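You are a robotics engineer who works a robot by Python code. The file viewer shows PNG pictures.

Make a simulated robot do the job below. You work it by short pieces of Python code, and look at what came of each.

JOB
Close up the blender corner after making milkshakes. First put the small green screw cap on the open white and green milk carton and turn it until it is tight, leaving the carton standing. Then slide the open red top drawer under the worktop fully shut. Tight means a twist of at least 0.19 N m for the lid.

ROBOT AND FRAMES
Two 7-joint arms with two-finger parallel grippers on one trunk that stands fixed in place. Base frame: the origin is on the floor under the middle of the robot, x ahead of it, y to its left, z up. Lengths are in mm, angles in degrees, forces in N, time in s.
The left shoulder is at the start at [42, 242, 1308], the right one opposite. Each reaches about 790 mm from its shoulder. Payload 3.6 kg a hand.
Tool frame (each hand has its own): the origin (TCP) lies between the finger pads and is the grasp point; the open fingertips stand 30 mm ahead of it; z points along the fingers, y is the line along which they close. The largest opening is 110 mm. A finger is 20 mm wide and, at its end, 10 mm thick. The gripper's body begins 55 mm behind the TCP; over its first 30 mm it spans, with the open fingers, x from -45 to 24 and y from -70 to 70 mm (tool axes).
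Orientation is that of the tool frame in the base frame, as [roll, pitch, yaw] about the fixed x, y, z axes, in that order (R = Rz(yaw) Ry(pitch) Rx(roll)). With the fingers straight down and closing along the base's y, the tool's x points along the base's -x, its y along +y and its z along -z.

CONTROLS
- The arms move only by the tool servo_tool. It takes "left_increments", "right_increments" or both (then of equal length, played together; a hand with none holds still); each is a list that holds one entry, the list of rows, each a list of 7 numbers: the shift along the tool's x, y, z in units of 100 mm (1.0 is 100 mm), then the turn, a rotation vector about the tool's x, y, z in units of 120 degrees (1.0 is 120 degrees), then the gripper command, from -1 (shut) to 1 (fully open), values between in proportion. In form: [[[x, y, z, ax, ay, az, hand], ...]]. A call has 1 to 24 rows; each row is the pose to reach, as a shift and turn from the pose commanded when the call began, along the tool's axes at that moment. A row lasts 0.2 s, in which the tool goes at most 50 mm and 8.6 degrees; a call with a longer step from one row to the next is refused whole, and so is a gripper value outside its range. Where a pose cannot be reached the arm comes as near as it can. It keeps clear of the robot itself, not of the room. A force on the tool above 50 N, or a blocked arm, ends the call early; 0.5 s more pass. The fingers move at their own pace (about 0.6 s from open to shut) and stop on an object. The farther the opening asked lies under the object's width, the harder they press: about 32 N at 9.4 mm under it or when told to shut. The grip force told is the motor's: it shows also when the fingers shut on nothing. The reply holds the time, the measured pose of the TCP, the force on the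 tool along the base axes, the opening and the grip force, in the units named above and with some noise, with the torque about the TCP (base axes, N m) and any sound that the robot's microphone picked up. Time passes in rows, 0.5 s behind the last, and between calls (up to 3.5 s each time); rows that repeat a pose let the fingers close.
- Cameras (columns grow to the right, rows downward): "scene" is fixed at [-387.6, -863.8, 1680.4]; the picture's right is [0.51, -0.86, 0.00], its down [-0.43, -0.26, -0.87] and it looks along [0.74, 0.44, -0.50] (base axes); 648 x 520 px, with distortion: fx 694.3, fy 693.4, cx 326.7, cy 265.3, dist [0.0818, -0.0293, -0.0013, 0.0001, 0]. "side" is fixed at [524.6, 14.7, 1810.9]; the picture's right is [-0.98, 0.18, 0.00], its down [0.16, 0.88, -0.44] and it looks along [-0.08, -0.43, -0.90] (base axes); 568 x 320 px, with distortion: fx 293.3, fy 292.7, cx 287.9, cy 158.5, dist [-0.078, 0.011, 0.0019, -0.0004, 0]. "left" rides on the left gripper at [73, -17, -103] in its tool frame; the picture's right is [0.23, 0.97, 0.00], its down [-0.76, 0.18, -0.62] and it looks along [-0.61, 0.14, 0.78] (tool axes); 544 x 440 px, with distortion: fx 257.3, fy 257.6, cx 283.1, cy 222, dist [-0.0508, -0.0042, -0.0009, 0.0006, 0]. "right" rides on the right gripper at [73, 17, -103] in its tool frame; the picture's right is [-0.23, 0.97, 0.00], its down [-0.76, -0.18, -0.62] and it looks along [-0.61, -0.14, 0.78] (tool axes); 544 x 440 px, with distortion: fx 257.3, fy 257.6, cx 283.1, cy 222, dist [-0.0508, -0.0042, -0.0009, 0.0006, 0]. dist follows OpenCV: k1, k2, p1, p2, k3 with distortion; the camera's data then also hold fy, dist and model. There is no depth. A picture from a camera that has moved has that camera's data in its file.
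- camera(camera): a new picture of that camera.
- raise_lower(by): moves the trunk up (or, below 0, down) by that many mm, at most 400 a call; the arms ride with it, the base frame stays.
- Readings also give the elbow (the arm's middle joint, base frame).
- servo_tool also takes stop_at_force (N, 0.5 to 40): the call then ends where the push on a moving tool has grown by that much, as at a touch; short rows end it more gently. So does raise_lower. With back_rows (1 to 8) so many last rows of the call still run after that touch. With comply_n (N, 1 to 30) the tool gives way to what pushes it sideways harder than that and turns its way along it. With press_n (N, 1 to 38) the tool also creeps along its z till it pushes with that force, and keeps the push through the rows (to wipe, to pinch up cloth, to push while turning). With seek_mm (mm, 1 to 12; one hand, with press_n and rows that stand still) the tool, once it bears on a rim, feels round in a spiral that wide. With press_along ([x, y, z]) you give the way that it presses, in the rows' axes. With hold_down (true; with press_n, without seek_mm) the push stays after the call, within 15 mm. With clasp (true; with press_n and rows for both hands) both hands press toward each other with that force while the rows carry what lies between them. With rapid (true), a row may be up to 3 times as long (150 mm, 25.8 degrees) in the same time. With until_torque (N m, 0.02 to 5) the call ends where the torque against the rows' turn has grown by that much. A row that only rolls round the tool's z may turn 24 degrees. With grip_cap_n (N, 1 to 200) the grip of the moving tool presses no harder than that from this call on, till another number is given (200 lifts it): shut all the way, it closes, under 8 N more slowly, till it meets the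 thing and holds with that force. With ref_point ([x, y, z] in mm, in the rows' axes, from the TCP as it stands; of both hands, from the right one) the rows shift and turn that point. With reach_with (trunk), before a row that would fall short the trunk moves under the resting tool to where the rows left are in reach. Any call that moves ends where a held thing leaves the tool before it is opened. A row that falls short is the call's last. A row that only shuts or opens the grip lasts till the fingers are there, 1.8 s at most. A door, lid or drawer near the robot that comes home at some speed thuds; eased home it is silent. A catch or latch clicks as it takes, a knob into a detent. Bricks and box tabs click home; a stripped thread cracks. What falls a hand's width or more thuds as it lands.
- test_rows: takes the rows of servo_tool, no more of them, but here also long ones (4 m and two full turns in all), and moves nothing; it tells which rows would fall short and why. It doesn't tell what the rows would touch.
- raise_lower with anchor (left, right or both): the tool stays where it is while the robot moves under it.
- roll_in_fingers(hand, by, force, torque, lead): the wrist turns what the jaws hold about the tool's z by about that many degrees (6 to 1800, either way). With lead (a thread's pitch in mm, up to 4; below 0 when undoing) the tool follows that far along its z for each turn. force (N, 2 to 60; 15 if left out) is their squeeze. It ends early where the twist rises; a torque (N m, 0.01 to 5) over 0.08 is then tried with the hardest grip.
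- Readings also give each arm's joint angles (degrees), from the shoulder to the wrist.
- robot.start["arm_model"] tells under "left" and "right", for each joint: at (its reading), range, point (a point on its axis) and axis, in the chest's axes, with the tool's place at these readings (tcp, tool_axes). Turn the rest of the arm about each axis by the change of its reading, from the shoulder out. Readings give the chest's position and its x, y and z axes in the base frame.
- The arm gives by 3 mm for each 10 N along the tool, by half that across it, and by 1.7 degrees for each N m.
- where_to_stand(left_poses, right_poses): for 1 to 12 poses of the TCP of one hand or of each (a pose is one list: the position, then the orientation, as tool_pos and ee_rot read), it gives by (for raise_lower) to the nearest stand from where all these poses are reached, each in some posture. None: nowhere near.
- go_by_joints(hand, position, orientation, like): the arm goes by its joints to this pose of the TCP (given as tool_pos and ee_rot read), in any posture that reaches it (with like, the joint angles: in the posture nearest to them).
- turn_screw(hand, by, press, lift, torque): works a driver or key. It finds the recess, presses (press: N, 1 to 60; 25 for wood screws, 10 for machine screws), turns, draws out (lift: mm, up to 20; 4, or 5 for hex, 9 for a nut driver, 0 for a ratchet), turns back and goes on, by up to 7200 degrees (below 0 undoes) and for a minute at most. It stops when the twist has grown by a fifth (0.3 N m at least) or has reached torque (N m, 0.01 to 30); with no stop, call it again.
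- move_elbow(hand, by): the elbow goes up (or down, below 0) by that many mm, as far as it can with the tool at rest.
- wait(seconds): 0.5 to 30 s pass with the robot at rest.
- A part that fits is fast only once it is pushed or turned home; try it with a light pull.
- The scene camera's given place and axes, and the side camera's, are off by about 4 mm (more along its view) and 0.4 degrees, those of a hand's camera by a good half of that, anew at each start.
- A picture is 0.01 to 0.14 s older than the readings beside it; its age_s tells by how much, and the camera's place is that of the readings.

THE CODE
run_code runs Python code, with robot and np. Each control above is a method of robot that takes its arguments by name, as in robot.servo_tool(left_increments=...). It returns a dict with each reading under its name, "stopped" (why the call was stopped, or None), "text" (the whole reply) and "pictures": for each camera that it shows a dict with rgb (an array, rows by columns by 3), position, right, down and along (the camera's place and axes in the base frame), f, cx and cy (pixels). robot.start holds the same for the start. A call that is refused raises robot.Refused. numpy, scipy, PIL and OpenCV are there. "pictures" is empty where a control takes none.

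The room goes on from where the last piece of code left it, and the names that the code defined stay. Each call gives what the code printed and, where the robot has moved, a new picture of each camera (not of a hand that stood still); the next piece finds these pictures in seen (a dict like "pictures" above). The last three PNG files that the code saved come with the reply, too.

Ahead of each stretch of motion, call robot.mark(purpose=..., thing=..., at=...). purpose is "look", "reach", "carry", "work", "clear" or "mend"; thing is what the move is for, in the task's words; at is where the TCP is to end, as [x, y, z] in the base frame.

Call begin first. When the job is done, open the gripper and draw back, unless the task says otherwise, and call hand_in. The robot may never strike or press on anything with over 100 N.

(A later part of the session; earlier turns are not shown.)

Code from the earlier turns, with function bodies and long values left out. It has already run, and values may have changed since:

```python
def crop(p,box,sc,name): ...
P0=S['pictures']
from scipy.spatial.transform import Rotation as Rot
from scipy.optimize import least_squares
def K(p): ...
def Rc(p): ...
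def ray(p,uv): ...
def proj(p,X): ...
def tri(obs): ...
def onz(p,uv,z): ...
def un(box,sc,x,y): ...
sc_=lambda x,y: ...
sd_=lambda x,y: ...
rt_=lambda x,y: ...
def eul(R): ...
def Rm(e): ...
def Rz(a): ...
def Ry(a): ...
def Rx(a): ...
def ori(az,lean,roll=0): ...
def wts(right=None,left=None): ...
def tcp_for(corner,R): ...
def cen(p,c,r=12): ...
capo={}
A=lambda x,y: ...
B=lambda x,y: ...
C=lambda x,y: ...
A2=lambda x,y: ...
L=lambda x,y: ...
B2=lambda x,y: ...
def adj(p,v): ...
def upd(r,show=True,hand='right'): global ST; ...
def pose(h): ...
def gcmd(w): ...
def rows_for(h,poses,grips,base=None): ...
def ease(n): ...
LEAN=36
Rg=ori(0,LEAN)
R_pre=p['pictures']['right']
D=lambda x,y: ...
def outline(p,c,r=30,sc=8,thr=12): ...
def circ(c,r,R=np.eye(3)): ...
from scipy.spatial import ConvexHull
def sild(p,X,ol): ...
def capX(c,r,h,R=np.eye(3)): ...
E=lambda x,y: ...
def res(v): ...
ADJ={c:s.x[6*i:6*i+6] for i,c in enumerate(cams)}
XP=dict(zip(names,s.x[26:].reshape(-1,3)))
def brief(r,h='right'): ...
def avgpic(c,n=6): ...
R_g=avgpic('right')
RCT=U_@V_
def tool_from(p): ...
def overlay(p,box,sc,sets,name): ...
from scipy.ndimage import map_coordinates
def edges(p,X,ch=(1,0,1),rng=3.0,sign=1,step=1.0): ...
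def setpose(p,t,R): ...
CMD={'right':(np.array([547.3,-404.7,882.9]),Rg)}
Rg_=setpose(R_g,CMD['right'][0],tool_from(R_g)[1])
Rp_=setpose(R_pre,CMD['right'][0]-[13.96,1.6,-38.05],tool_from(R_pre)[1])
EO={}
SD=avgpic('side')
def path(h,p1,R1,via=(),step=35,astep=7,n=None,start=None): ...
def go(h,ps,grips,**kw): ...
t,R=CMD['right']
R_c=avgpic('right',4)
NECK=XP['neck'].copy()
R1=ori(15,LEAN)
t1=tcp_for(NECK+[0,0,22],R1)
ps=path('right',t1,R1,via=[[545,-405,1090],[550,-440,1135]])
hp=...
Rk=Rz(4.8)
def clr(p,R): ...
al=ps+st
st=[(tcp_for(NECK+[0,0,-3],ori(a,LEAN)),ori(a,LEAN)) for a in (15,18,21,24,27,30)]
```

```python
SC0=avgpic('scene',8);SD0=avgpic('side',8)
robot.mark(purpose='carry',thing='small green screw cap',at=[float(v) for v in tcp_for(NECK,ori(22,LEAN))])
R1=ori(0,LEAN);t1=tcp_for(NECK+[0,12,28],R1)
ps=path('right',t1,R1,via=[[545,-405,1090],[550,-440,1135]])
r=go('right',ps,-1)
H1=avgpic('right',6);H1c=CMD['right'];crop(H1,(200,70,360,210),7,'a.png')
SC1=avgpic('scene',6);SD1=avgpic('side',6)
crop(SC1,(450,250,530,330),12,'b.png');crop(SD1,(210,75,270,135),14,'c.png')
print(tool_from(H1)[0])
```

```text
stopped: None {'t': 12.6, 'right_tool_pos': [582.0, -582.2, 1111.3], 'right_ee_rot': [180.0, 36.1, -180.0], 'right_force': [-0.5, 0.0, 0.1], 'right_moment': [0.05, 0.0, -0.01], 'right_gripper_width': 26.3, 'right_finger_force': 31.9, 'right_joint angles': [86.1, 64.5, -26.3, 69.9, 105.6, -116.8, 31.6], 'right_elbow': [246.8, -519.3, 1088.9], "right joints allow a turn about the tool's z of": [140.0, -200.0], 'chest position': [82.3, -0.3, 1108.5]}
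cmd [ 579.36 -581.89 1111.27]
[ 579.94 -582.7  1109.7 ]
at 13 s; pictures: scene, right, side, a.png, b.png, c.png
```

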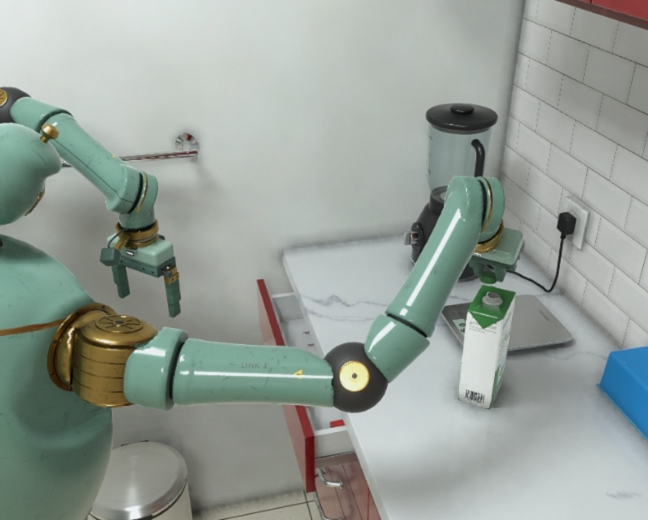

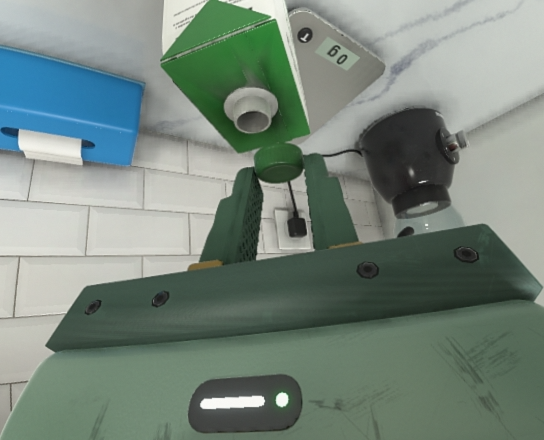

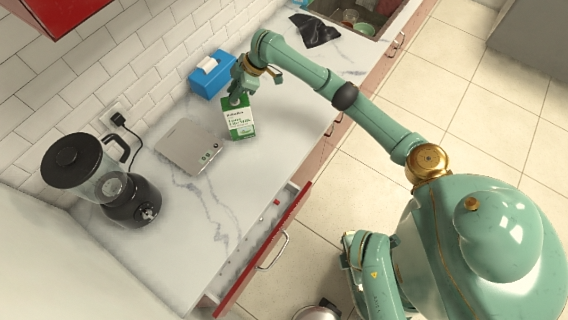

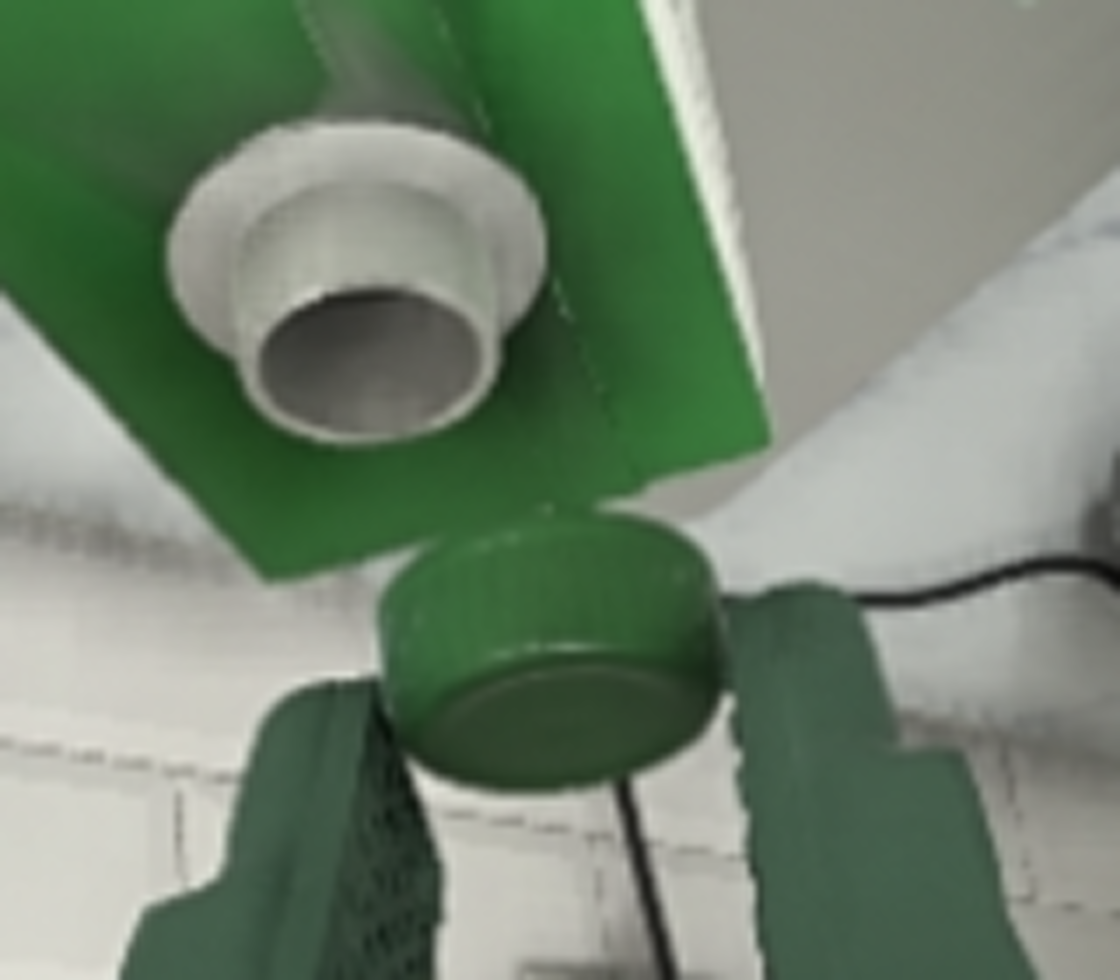

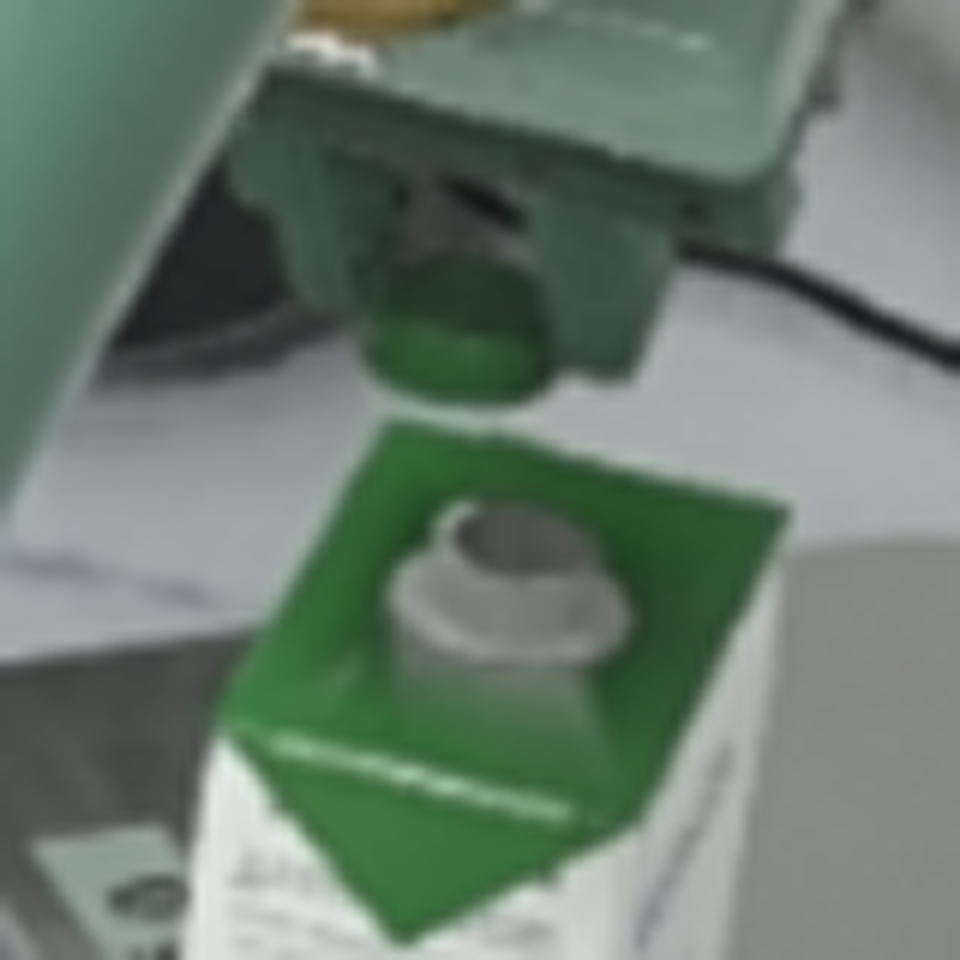

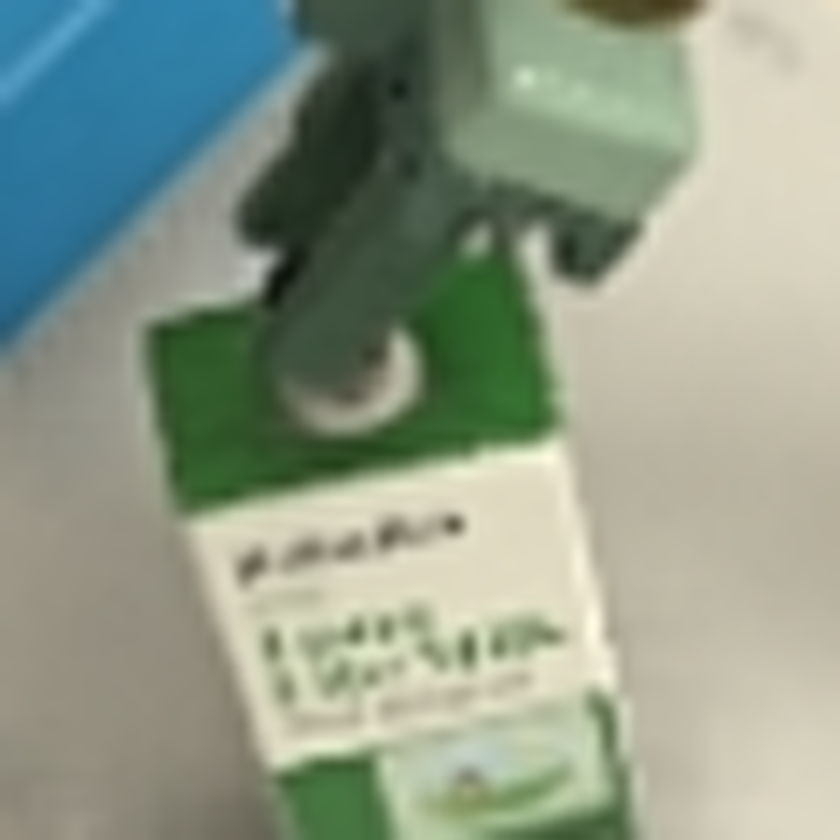

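```python
RCAP=13.3
def toolcam(p): return setpose(p,np.zeros(3),ori(0,LEAN))   # level frame that rides with the hand, origin at the TCP
def fitcap(p,x0=(9.5,0,-32.5),show=None,free=False):
    q=toolcam(p);x=np.array([*x0,10.8,0,0])
    Rr=lambda v:Rx(v[4])@Ry(v[5])
    for it in range(3):
        e=edges(q,capX(x[:3],RCAP,x[3],Rr(x)),rng=3 if it==0 else 1.2,sign=0)
        f=least_squares(lambda v:np.r_[sild(q,capX(v[:3],RCAP,v[3],Rr(v)),e),(v[3]-10.8)*(10 if free else 1),v[4:]*(0.01 if free else 100)],x,loss='cauchy',f_scale=.3);x=f.x
    return x,e
def fitrim(q,x0,r=10.):
    x=np.array(x0,float)
    for it in range(3):
        e=edges(q,circ(x,r),ch=(1,1,1),rng=2.5 if it==0 else 1.2)
        f=least_squares(lambda v:sild(q,circ(v,r),e),x,loss='cauchy',f_scale=.3);x=f.x
    return x,e,np.std(f.fun)
for p in (R_c,H1): print(fitcap(p)[0],fitcap(p,free=True)[0])
q=toolcam(H1);F=lambda x,y:un((200,70),7,x,y)
o,d=ray(q,F(370,360));x,e,sd=fitrim(q,o+d*175);RIM1=(x,e);print('rim r=10',x,sd)
xc,ec=fitcap(H1)
overlay(H1,(200,70,360,210),7,[(e,(255,0,0)),(ec,(255,0,0)),(proj(q,circ(x,10)),(255,255,0)),(proj(q,capX(xc[:3],RCAP,xc[3])),(255,255,0))],'a.png')
crop(H1,(150,0,330,170),6,'b.png')
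# neck radius from the scene camera
qs=adj(SC0,ADJ['scene']);xs,es,sd=fitrim(qs,NECK,9.5);print(xs,9.5*np.linalg.norm(NECK-qs['position'])/np.linalg.norm(xs-qs['position']))
```

```text
[  8.34  -0.12 -32.01  11.45   0.    -0.  ] [  7.99  -0.01 -31.43  10.8   -0.03  -1.66]
[  4.8    0.38 -31.07  10.98  -0.     0.  ] [  4.38  -0.41 -32.34  10.81  -7.4    4.95]
rim r=10 [ 13.6  -13.36 -66.27] 0.2164398333073922
[ 704.07 -562.19  978.44] 8.494041615335322
at 13 s; pictures: a.png, b.png
```

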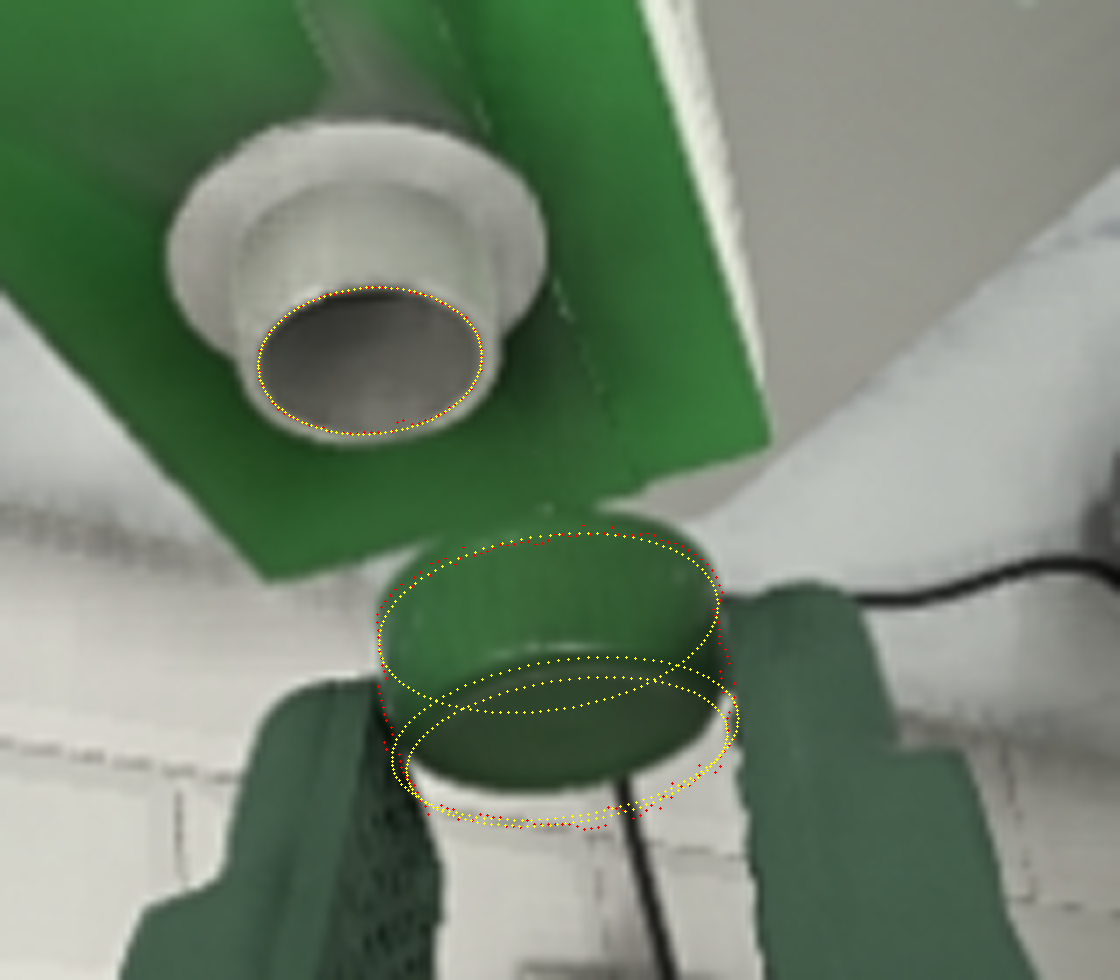

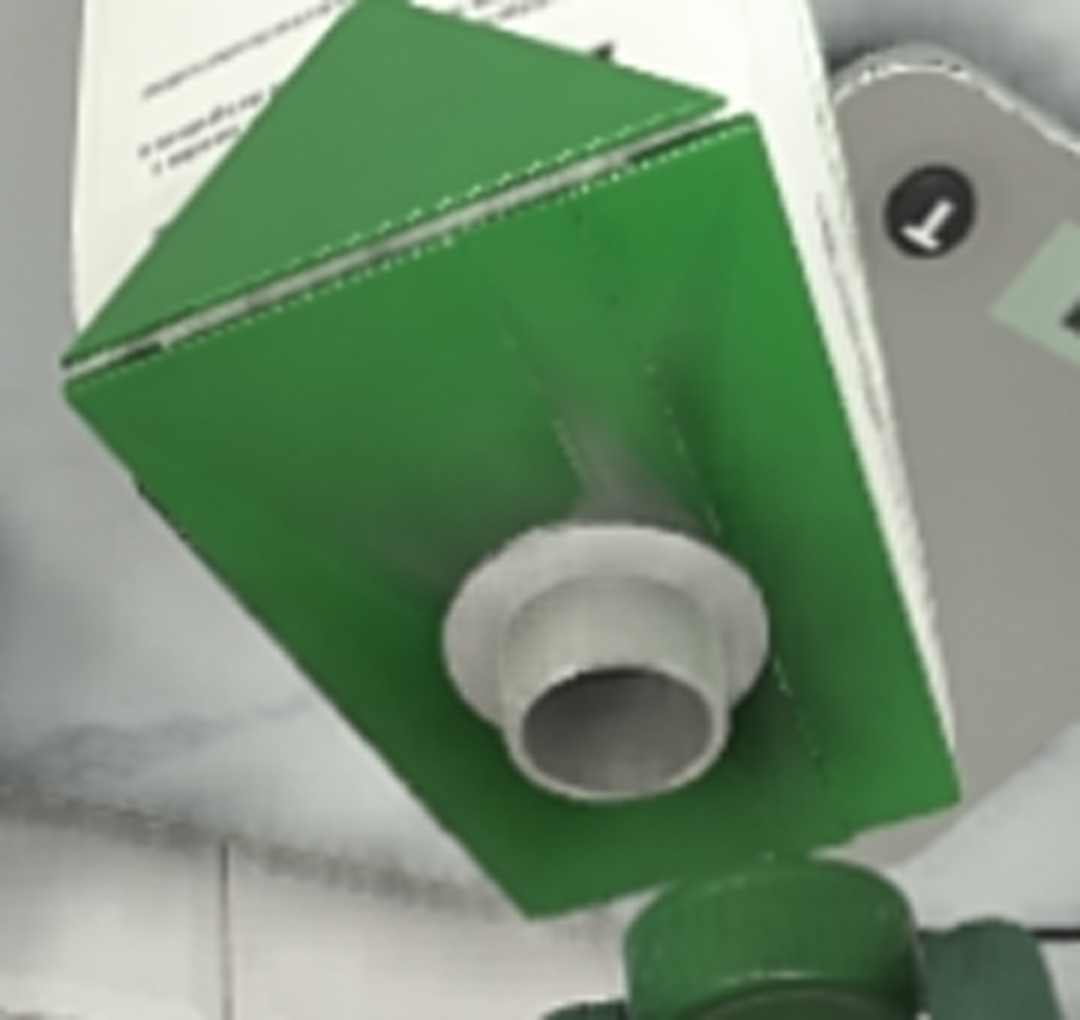

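```python
xc,ec=fitcap(R_c,x0=(8.3,-.1,-32));print(xc)
def fitcap(p,x0,h=11.3,rng=1.2,free=False):
    q=toolcam(p);x=np.array([*x0[:3],h,0,0])
    Rr=lambda v:Rx(v[4])@Ry(v[5])
    for it in range(2):
        e=edges(q,capX(x[:3],RCAP,x[3],Rr(x)),rng=rng if it==0 else 1.,sign=1)
        f=least_squares(lambda v:np.r_[sild(q,capX(v[:3],RCAP,v[3],Rr(v)),e),(v[3]-h)*(10 if free else 1),v[4:]*(0.01 if free else 100)],x,loss='cauchy',f_scale=.3);x=f.x
    return x,e
xc,ec=fitcap(R_c,(8.3,-.1,-33),rng=2.5);print(xc,fitcap(R_c,xc,free=True)[0]);x2,e2=fitcap(H1,xc);print(x2,fitcap(H1,xc,free=True)[0])
q=toolcam(H1);G=lambda x,y:un((150,0),6,x,y)
cor=dict(tnr=G(63,392),tnl=G(756,120),tfl=G(961,799),tfr=G(530,919))
def cart(v): return np.array([[-1,-1,0],[-1,1,0],[1,1,0],[1,-1,0]])*[v[4]/2,v[5]/2,0]@Rz(v[3]).T+v[:3]
f=least_squares(lambda v:np.r_[(proj(q,cart(v))-np.array(list(cor.values()))).ravel(),v[4]+v[5]-145],[10,-12,-72,5,88.5,56.5]);print('top',f.x,f.fun)
o=q['position'];d=RIM1[0]-o
for rr in(9.3,9.5,9.7,10): print(rr,o+d*rr/10)
# scene: cap and rim
qs=adj(SC1,ADJ['scene']);Hh=lambda x,y:un((450,250),12,x,y)
def fit2(q,model,x0,**kw):
    x0=np.array(x0,float);B_=np.array([q['right'],q['down']]);v=np.zeros(2)
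    for it in range(3):
        e=edges(q,model(x0+v@B_),rng=1.2,**kw);v=least_squares(lambda v:sild(q,model(x0+v@B_),e),v,loss='cauchy',f_scale=.3).x
    return x0+v@B_
def atdist(q,uv,X): o,d=ray(q,uv);return o+d*((np.array(X)-o)@d)
cs=fit2(qs,lambda c:capX(c,RCAP,11.2),atdist(qs,Hh(460,330),H1c[0]+xc[:3])-[0,0,5.5]);rs=fit2(adj(SC0,ADJ['scene']),lambda c:circ(c,8.8),NECK,ch=(1,1,1))
print(cs,rs,'cap by cmd',H1c[0]+xc[:3])
sh=cs-xc[:3]
for rr in(9.3,9.5,9.7,10): print(rr,(proj(qs,sh+o+d*rr/10)-proj(qs,rs))*1.72)
overlay(SC1,(470,260,520,320),16,[(proj(qs,capX(cs,RCAP,11.2)),(255,255,0)),(proj(qs,circ(rs,9.5)),(255,0,0))],'b.png')
overlay(H1,(200,70,360,210),7,[(proj(q,capX(xc[:3],RCAP,xc[3])),(255,255,0))],'a.png')
```

```text
[  8.46  -0.16 -32.06  11.42   0.    -0.  ]
[  9.03  -0.12 -33.65  12.8   -0.     0.  ] [  7.98  -0.09 -32.24  11.3   -1.67  -3.35]
[  6.14   0.05 -31.78  11.28  -0.     0.  ] [  3.84   0.57 -30.7   11.31  -0.56   1.83]
top [  4.49 -11.17 -70.66   4.63  87.4   57.6 ] [ 0.17 -0.01 -0.11 -0.07  0.16  0.04 -0.23  0.09  0.  ]
9.3 [  4.28 -11.23 -58.8 ]
9.5 [  6.94 -11.84 -60.93]
9.7 [  9.6  -12.44 -63.07]
10 [ 13.6  -13.36 -66.27]
[ 591.39 -581.65 1077.11] [ 588.61 -593.93 1052.64] cap by cmd [ 588.4  -582.01 1077.62]
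9.3 [[-1.96  1.22]]
9.5 [[-0.66  1.96]]
9.7 [[0.64 2.71]]
10 [[2.58 3.81]]
at 13 s; pictures: b.png, a.png
```

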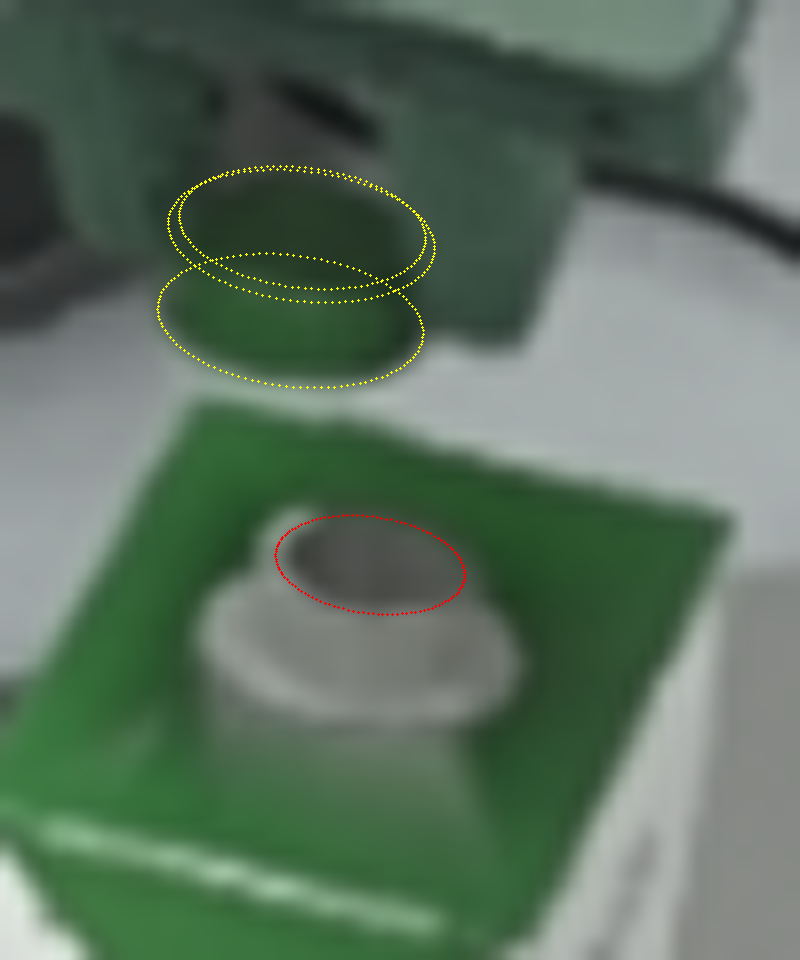

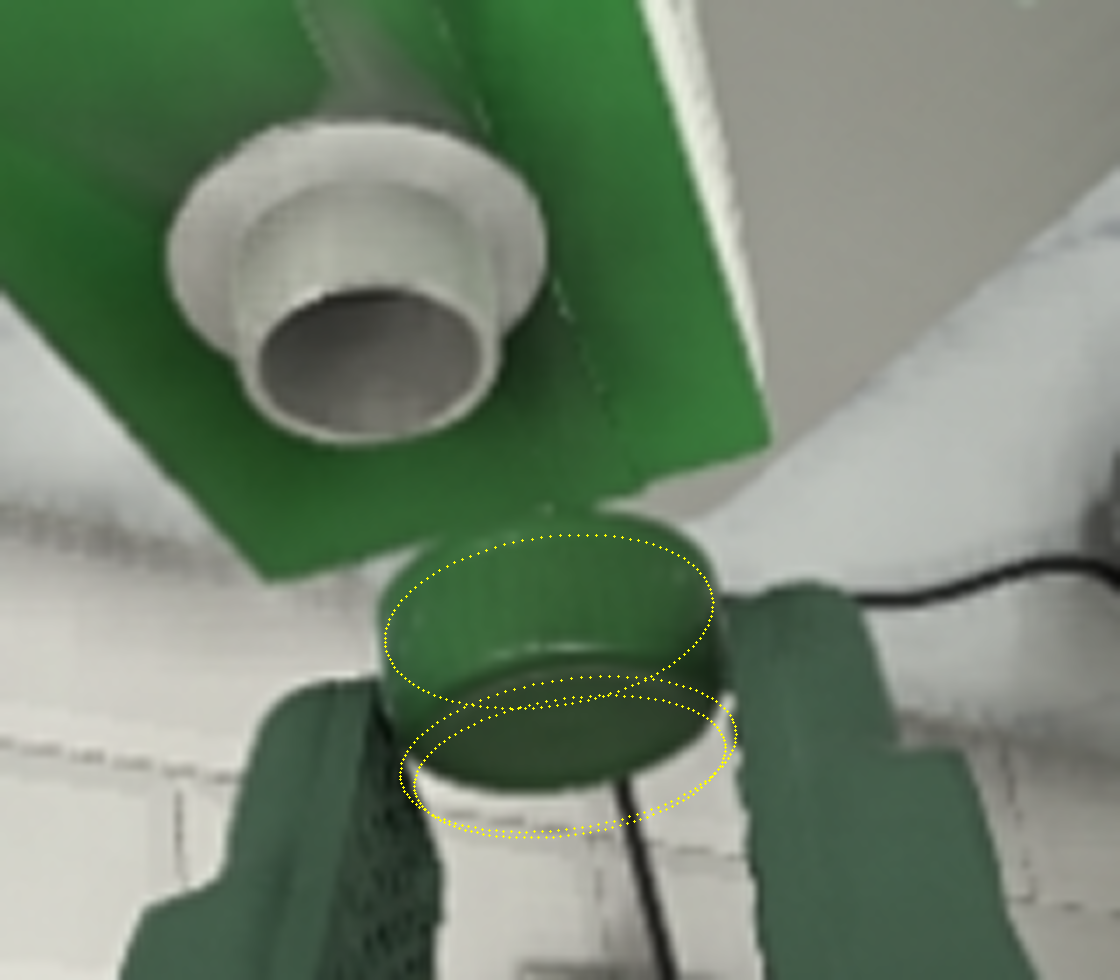

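```python
xc,ec=fitcap(R_c,(6.5,0,-35),h=10.8,rng=2);print(xc,fitcap(R_c,xc,h=10.8,free=True)[0]);x2,e2=fitcap(H1,xc,h=10.8);print(x2,fitcap(H1,xc,h=10.8,free=True)[0])
sh=cs-xc[:3]
for rr in(9.2,9.3,9.4,9.5,9.7): print(rr,o+d*rr/10-xc[:3],(proj(qs,sh+o+d*rr/10)-proj(qs,rs))*1.72)
overlay(H1,(200,70,360,210),7,[(proj(q,capX(xc[:3],RCAP,xc[3])),(255,255,0)),(proj(q,np.r_[circ(o+d*.93,11),circ(o+d*.93-[0,0,11],11),circ(o+d*.93-[0,0,11],16.3)]),(255,0,0))],'a.png')
```

```text
[  8.89  -0.22 -35.94  11.06   0.    -0.  ] [  8.75  -0.2  -35.69  10.8   -0.13  -0.82]
[  6.3    0.13 -34.12  10.43  -0.     0.  ] [  7.11  -0.04 -34.79  10.8   -0.43   0.63]
9.2 [ -5.94 -10.71 -21.8 ] [[-2.4  -1.26]]
9.3 [ -4.61 -11.02 -22.86] [[-1.74 -0.88]]
9.4 [ -3.28 -11.32 -23.93] [[-1.09 -0.51]]
9.5 [ -1.95 -11.62 -25.  ] [[-0.44 -0.13]]
9.7 [  0.72 -12.23 -27.13] [[0.86 0.62]]
at 13 s; pictures: a.png
```

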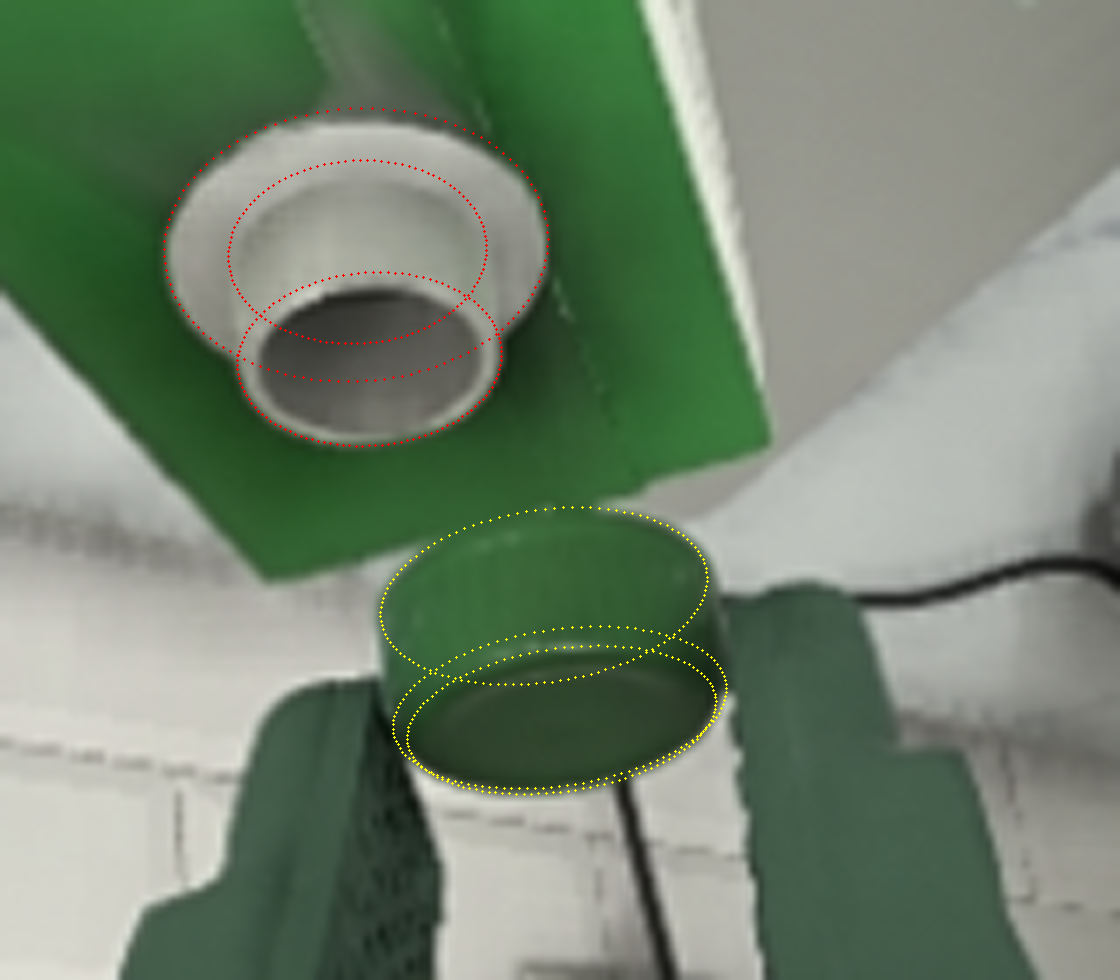

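```python
CO=np.array([7.5,0,-33.5])   # cap's bottom centre from the TCP, in the level frame of the hand
def hand_at(c,az): return np.array(c,float)-Rz(az)@CO,ori(az,LEAN)
capnow=CMD['right'][0]+CO
RIM=capnow+[-1.6,-11.45,-25.0];print(RIM)
t1,R1=hand_at(RIM+[0,0,7],22)
r=go('right',path('right',t1,R1,n=5),-1)
H2=avgpic('right',6);H2c=CMD['right'];SC2=avgpic('scene',6);SD2=avgpic('side',4)
q=toolcam(H2);xc=np.array([6.3,.1,-34.1,10.5])
crop(H2,(225,100,335,200),10,'a.png')
overlay(H2,(225,100,335,200),10,[(proj(q,capX(xc[:3],RCAP,xc[3])),(255,255,0)),(proj(q,np.r_[circ(xc[:3]-[0,0,7],9.33),circ(xc[:3]-[0,0,7],11),circ(xc[:3]-[0,0,16.5],16.1)]),(255,0,0))],'b.png')
crop(SC2,(465,270,520,325),16,'c.png');print(tool_from(H2)[0])
```

```text
[ 585.26 -593.34 1052.77]
stopped: None {'t': 13.9, 'right_tool_pos': [579.3, -594.8, 1094.2], 'right_ee_rot': [-179.8, 36.2, -157.7], 'right_force': [-0.5, -0.1, 0.4], 'right_moment': [-0.01, -0.02, 0.01], 'right_gripper_width': 26.3, 'right_finger_force': 31.2, 'right_joint angles': [89.8, 60.6, -22.9, 53.8, 114.0, -123.5, 4.9], 'right_elbow': [266.6, -507.0, 1095.2], "right joints allow a turn about the tool's z of": [170.0, -180.0], 'chest position': [82.1, -0.3, 1108.5]}
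cmd [ 578.31 -596.15 1093.27]
[ 580.7  -595.24 1093.95]
at 14 s; pictures: scene, right, side, a.png, b.png, c.png
```

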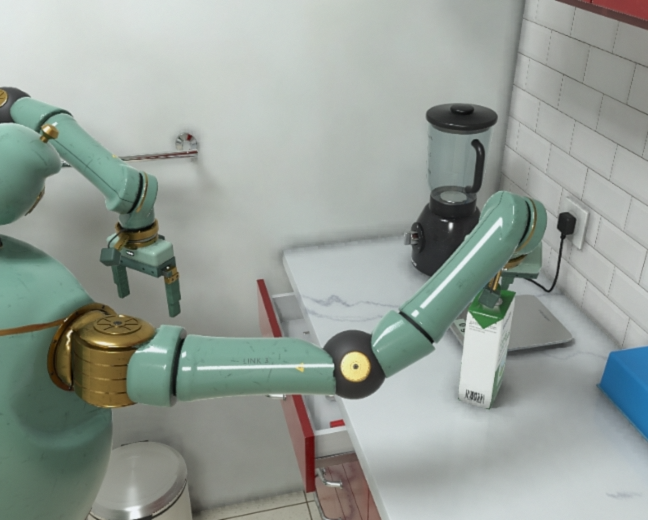

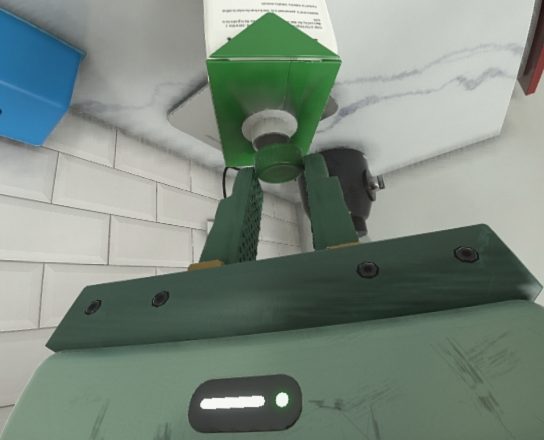

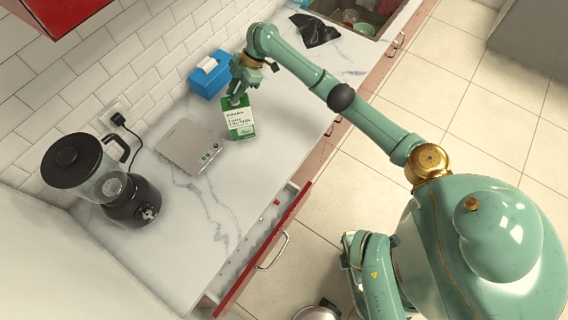

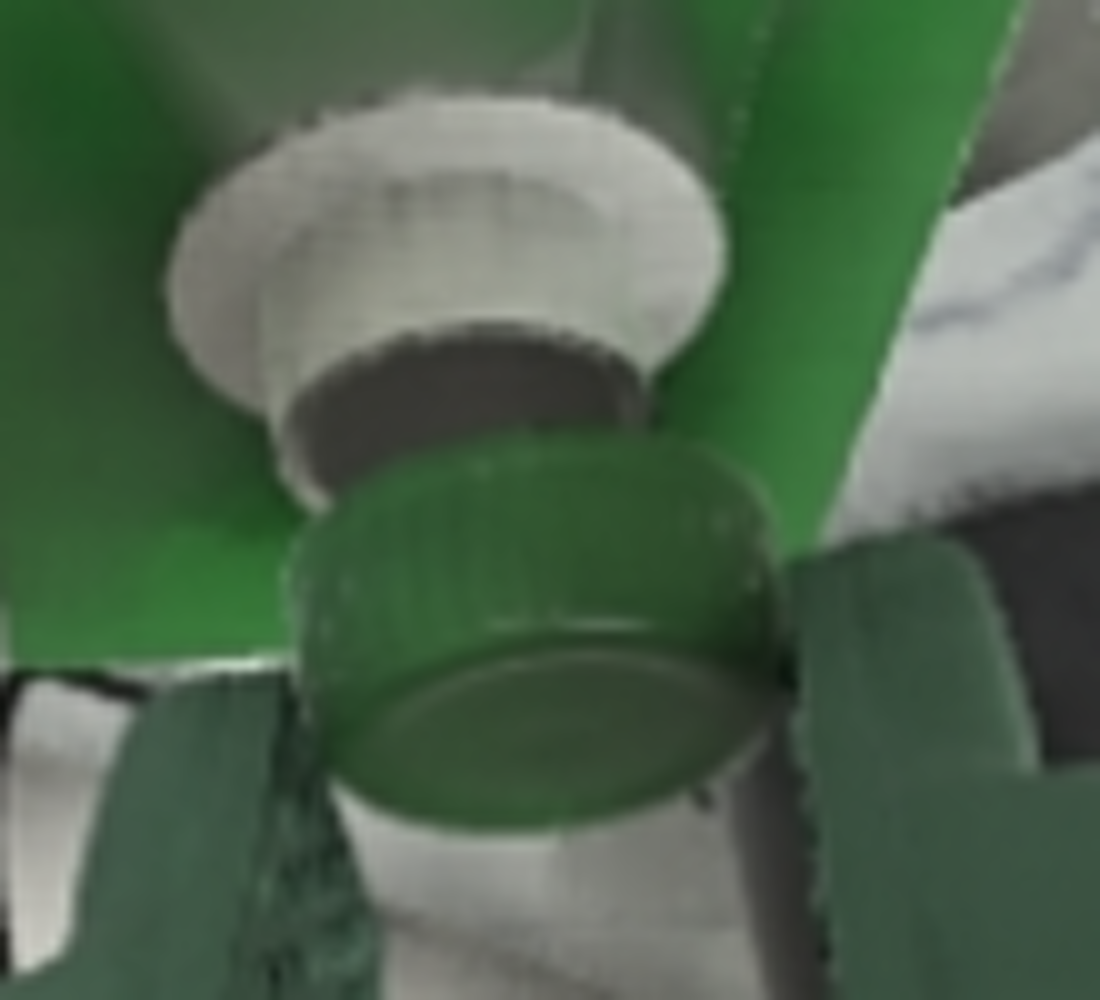

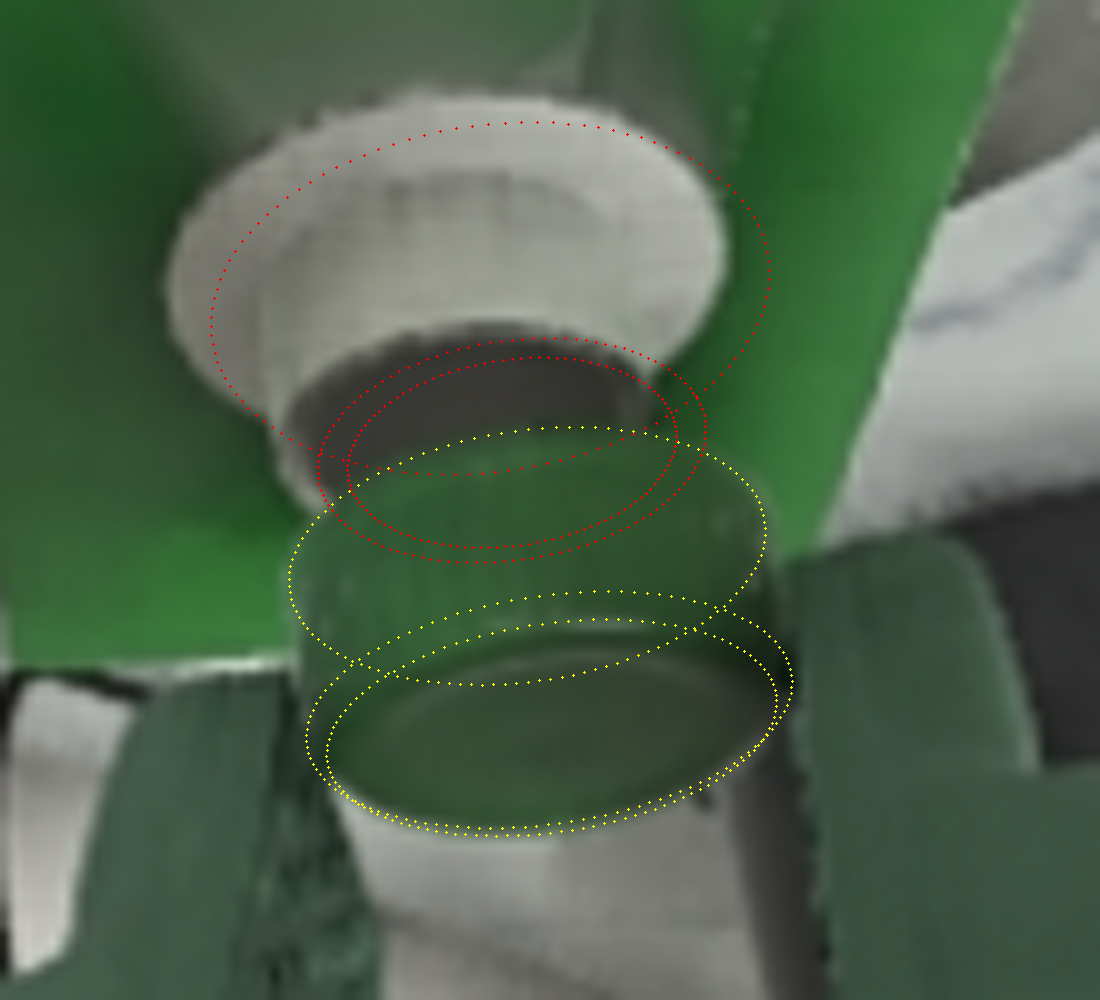

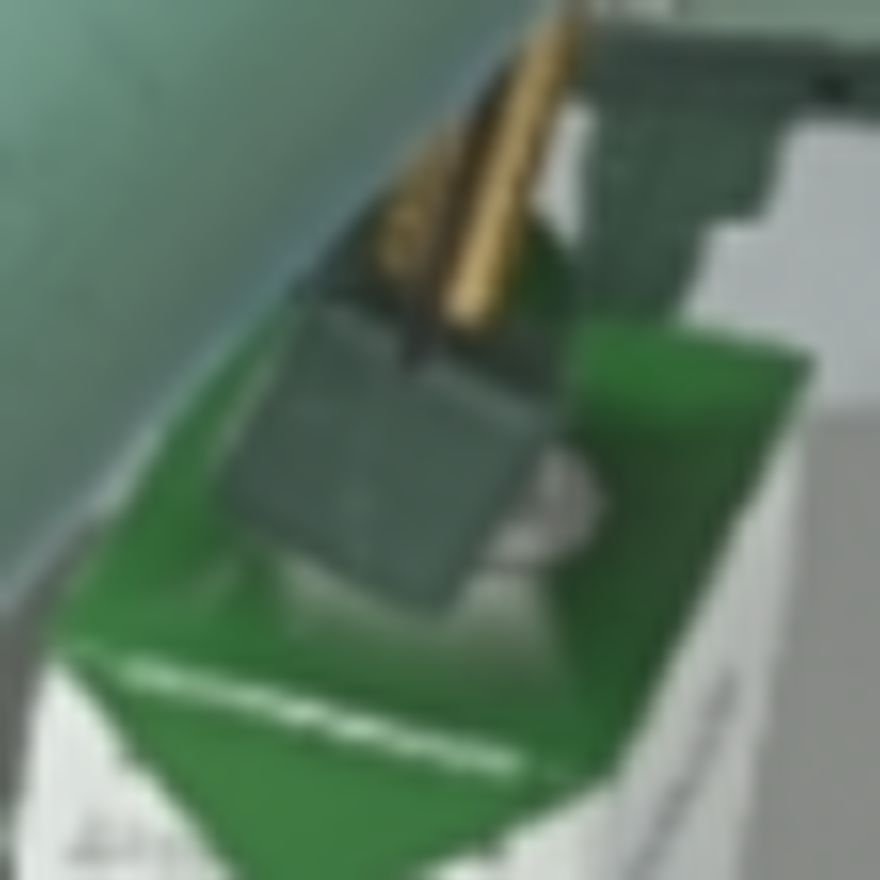

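```python
def edge_pts(p,X,inside,ch,sign,rng):
    uv=proj(p,X);t=np.gradient(uv,axis=0);t/=np.linalg.norm(t,axis=1)[:,None];n=np.c_[t[:,1],-t[:,0]]
    n*=np.sign(((uv-proj(p,inside))*n).sum(1))[:,None]
    from scipy.ndimage import spline_filter
    im=spline_filter(p['rgb'].astype(float)@np.array(ch,float));d=np.arange(-rng,rng+.01,.05)
    w=uv[:,None]+d[None,:,None]*n[:,None];g=np.gradient(map_coordinates(im,[w[...,1],w[...,0]],order=3,prefilter=False),axis=1)*sign
    return w[np.arange(len(uv)),g.argmax(1)],n
def arc(c,r,a0,a1): a=np.radians(np.arange(a0,a1,3.));return np.array(c)+np.c_[r*np.cos(a),r*np.sin(a),0*a]
def feats(v,M,rim=True):
    c=np.array(v[:3]);Rk=Rz(v[3]);fl=c-[0,0,M[0]];tp=c-[0,0,M[2]];s=np.linspace(-.9,.45,30)
    out=[(arc(fl,M[1],65,150),fl,-1),(arc(fl,M[1],205,295),fl,-1),(arc(fl,M[1],150,205),fl,-1),
         (tp+np.c_[s*43.7,0*s+M[3],0*s]@Rk.T,tp,1),(tp+np.c_[s*43.7,0*s-M[4],0*s]@Rk.T,tp,1)]
    if rim: out.append((arc(c,9.33,100,265),c,1))
    return out
def fitneck(p,v,M,freeM=False,rngs=(4,2,1.2),rim=True):
    q=toolcam(p);v=np.array(v,float);M=np.array(M,float)
    for rng in rngs:
        ob=[edge_pts(q,X,i,(1,0,1),sg,rng) for X,i,sg in feats(v,M,rim)]
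        rs_=lambda v,M:np.concatenate([((proj(q,X)-e)*n).sum(1) for (X,_,_),(e,n) in zip(feats(v,M,rim),ob)])
        if freeM: f=least_squares(lambda w:rs_([*v[:3],w[0]],w[1:]),[v[3],*M],loss='cauchy',f_scale=.3);v[3]=f.x[0];M=f.x[1:]
        else: f=least_squares(lambda w:rs_(w,M),v,loss='cauchy',f_scale=.3);v=f.x
    return v,M,np.std(f.fun)
rim1=o+d*.933
v1,M,sd=fitneck(H1,[*rim1,4.63],[9.7,16.1,11.7,28.8,28.8],rngs=(2,1.2));print(rim1,v1,M,sd)
v2,_,sd=fitneck(H2,[5,-2.3,-42.7,-17.4],M);print(v2,sd)
q=toolcam(H2)
overlay(H2,(195,30,355,190),7,[(proj(q,np.concatenate([f[0] for f in feats(v2,M)])),(255,0,0)),(proj(q,cart([*(v2[:3]-[0,0,11.6]),v2[3],87.4,57.6])),(255,255,0))],'a.png')
```

```text
[  4.67 -11.32 -59.12] [  2.92 -11.   -57.56   4.79] [ 9.7 16.1 11.7 28.8 28.8] 0.37421088950091813
[  4.74  -2.03 -42.08 -17.37] 0.5986162025136196
at 14 s; pictures: a.png
```

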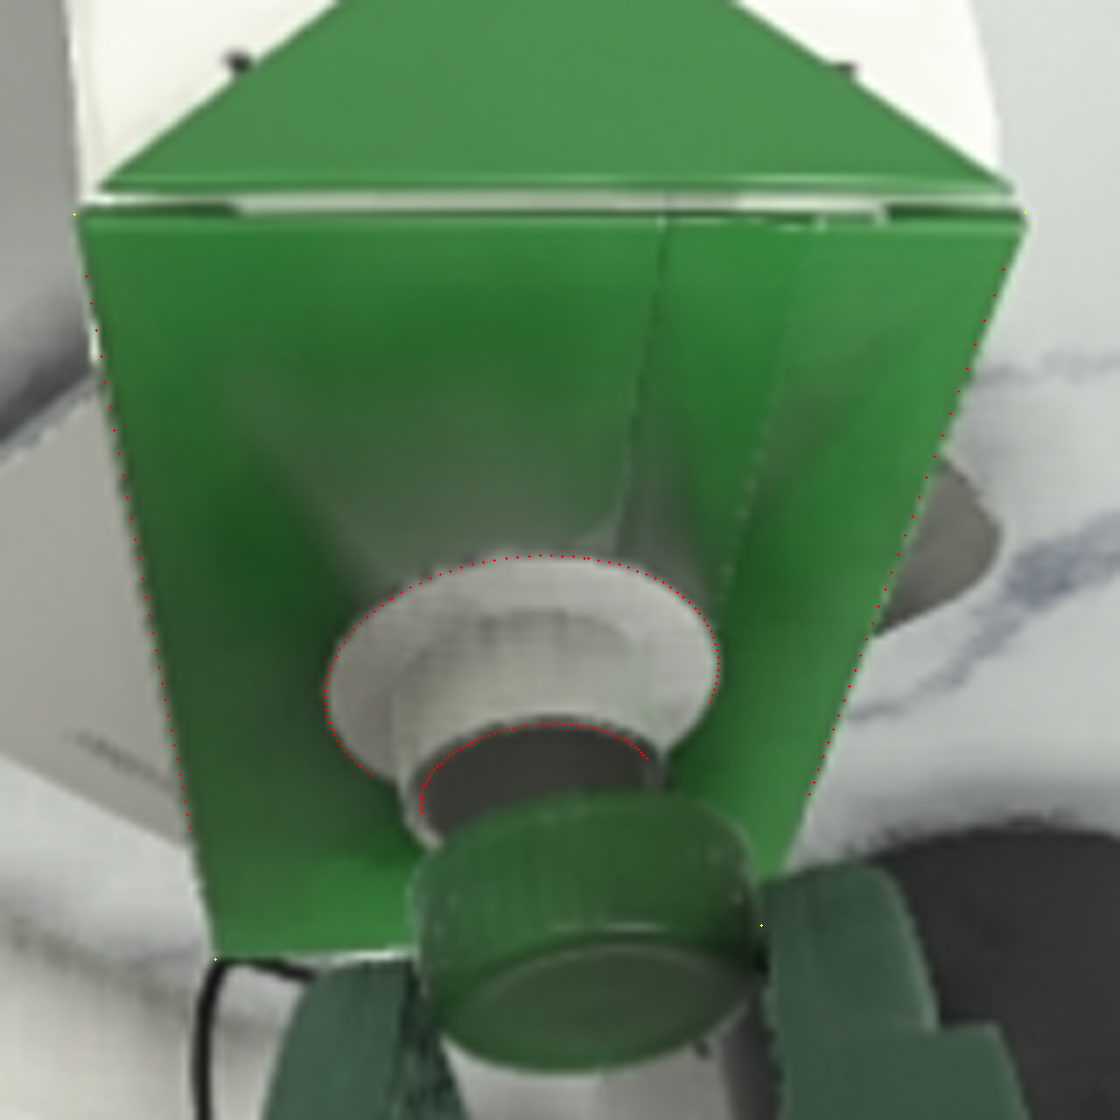

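```python
t,R=CMD['right'];t1=t+Rz(22)@np.array([-0.5,-2.3,-6.5])
r=go('right',path('right',t1,R,n=3),-1)
H3=avgpic('right',6);H3c=CMD['right'];q=toolcam(H3)
v3,_,sd=fitneck(H3,[5.3,0.2,-35.6,-17.4],M,rim=False);print(v3,sd,fitneck(H2,v2,M,rim=False)[0],fitneck(H1,v1,M,rim=False)[0])
overlay(H3,(225,100,335,200),10,[(proj(q,capX(xc[:3],RCAP,xc[3])),(255,255,0)),(proj(q,np.r_[circ(xc[:3]-[0,0,11.5],11),circ(xc[:3]-[0,0,11.7],16.1)]),(255,0,0))],'b.png')
overlay(H3,(195,30,355,190),7,[(proj(q,np.concatenate([f[0] for f in feats(v3,M,False)])),(255,0,0)),(proj(q,cart([*(v3[:3]-[0,0,11.6]),v3[3],87.4,57.6])),(255,255,0))],'a.png')
print(tool_from(H3)[0])
SD3=avgpic('side',6);crop(SD3,(215,80,255,120),22,'c.png')
```

```text
stopped: None {'t': 14.9, 'right_tool_pos': [577.8, -599.0, 1086.6], 'right_ee_rot': [-179.7, 36.2, -157.9], 'right_force': [-1.2, -0.3, -0.3], 'right_moment': [-0.02, 0.01, 0.0], 'right_gripper_width': 26.3, 'right_finger_force': 32.0, 'right_joint angles': [88.3, 61.1, -22.3, 53.8, 113.7, -122.3, 3.7], 'right_elbow': [263.8, -510.9, 1088.2], "right joints allow a turn about the tool's z of": [170.0, -180.0], 'chest position': [82.1, -0.3, 1108.5]}
cmd [ 578.7  -598.47 1086.77]
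[  7.01   1.02 -34.14 -17.61] 0.47674049735618934 [  4.57  -2.02 -41.81 -17.46] [  2.7  -11.02 -57.38   4.79]
[ 577.98 -600.   1085.86]
at 15 s; pictures: scene, right, side, b.png, a.png, c.png
```

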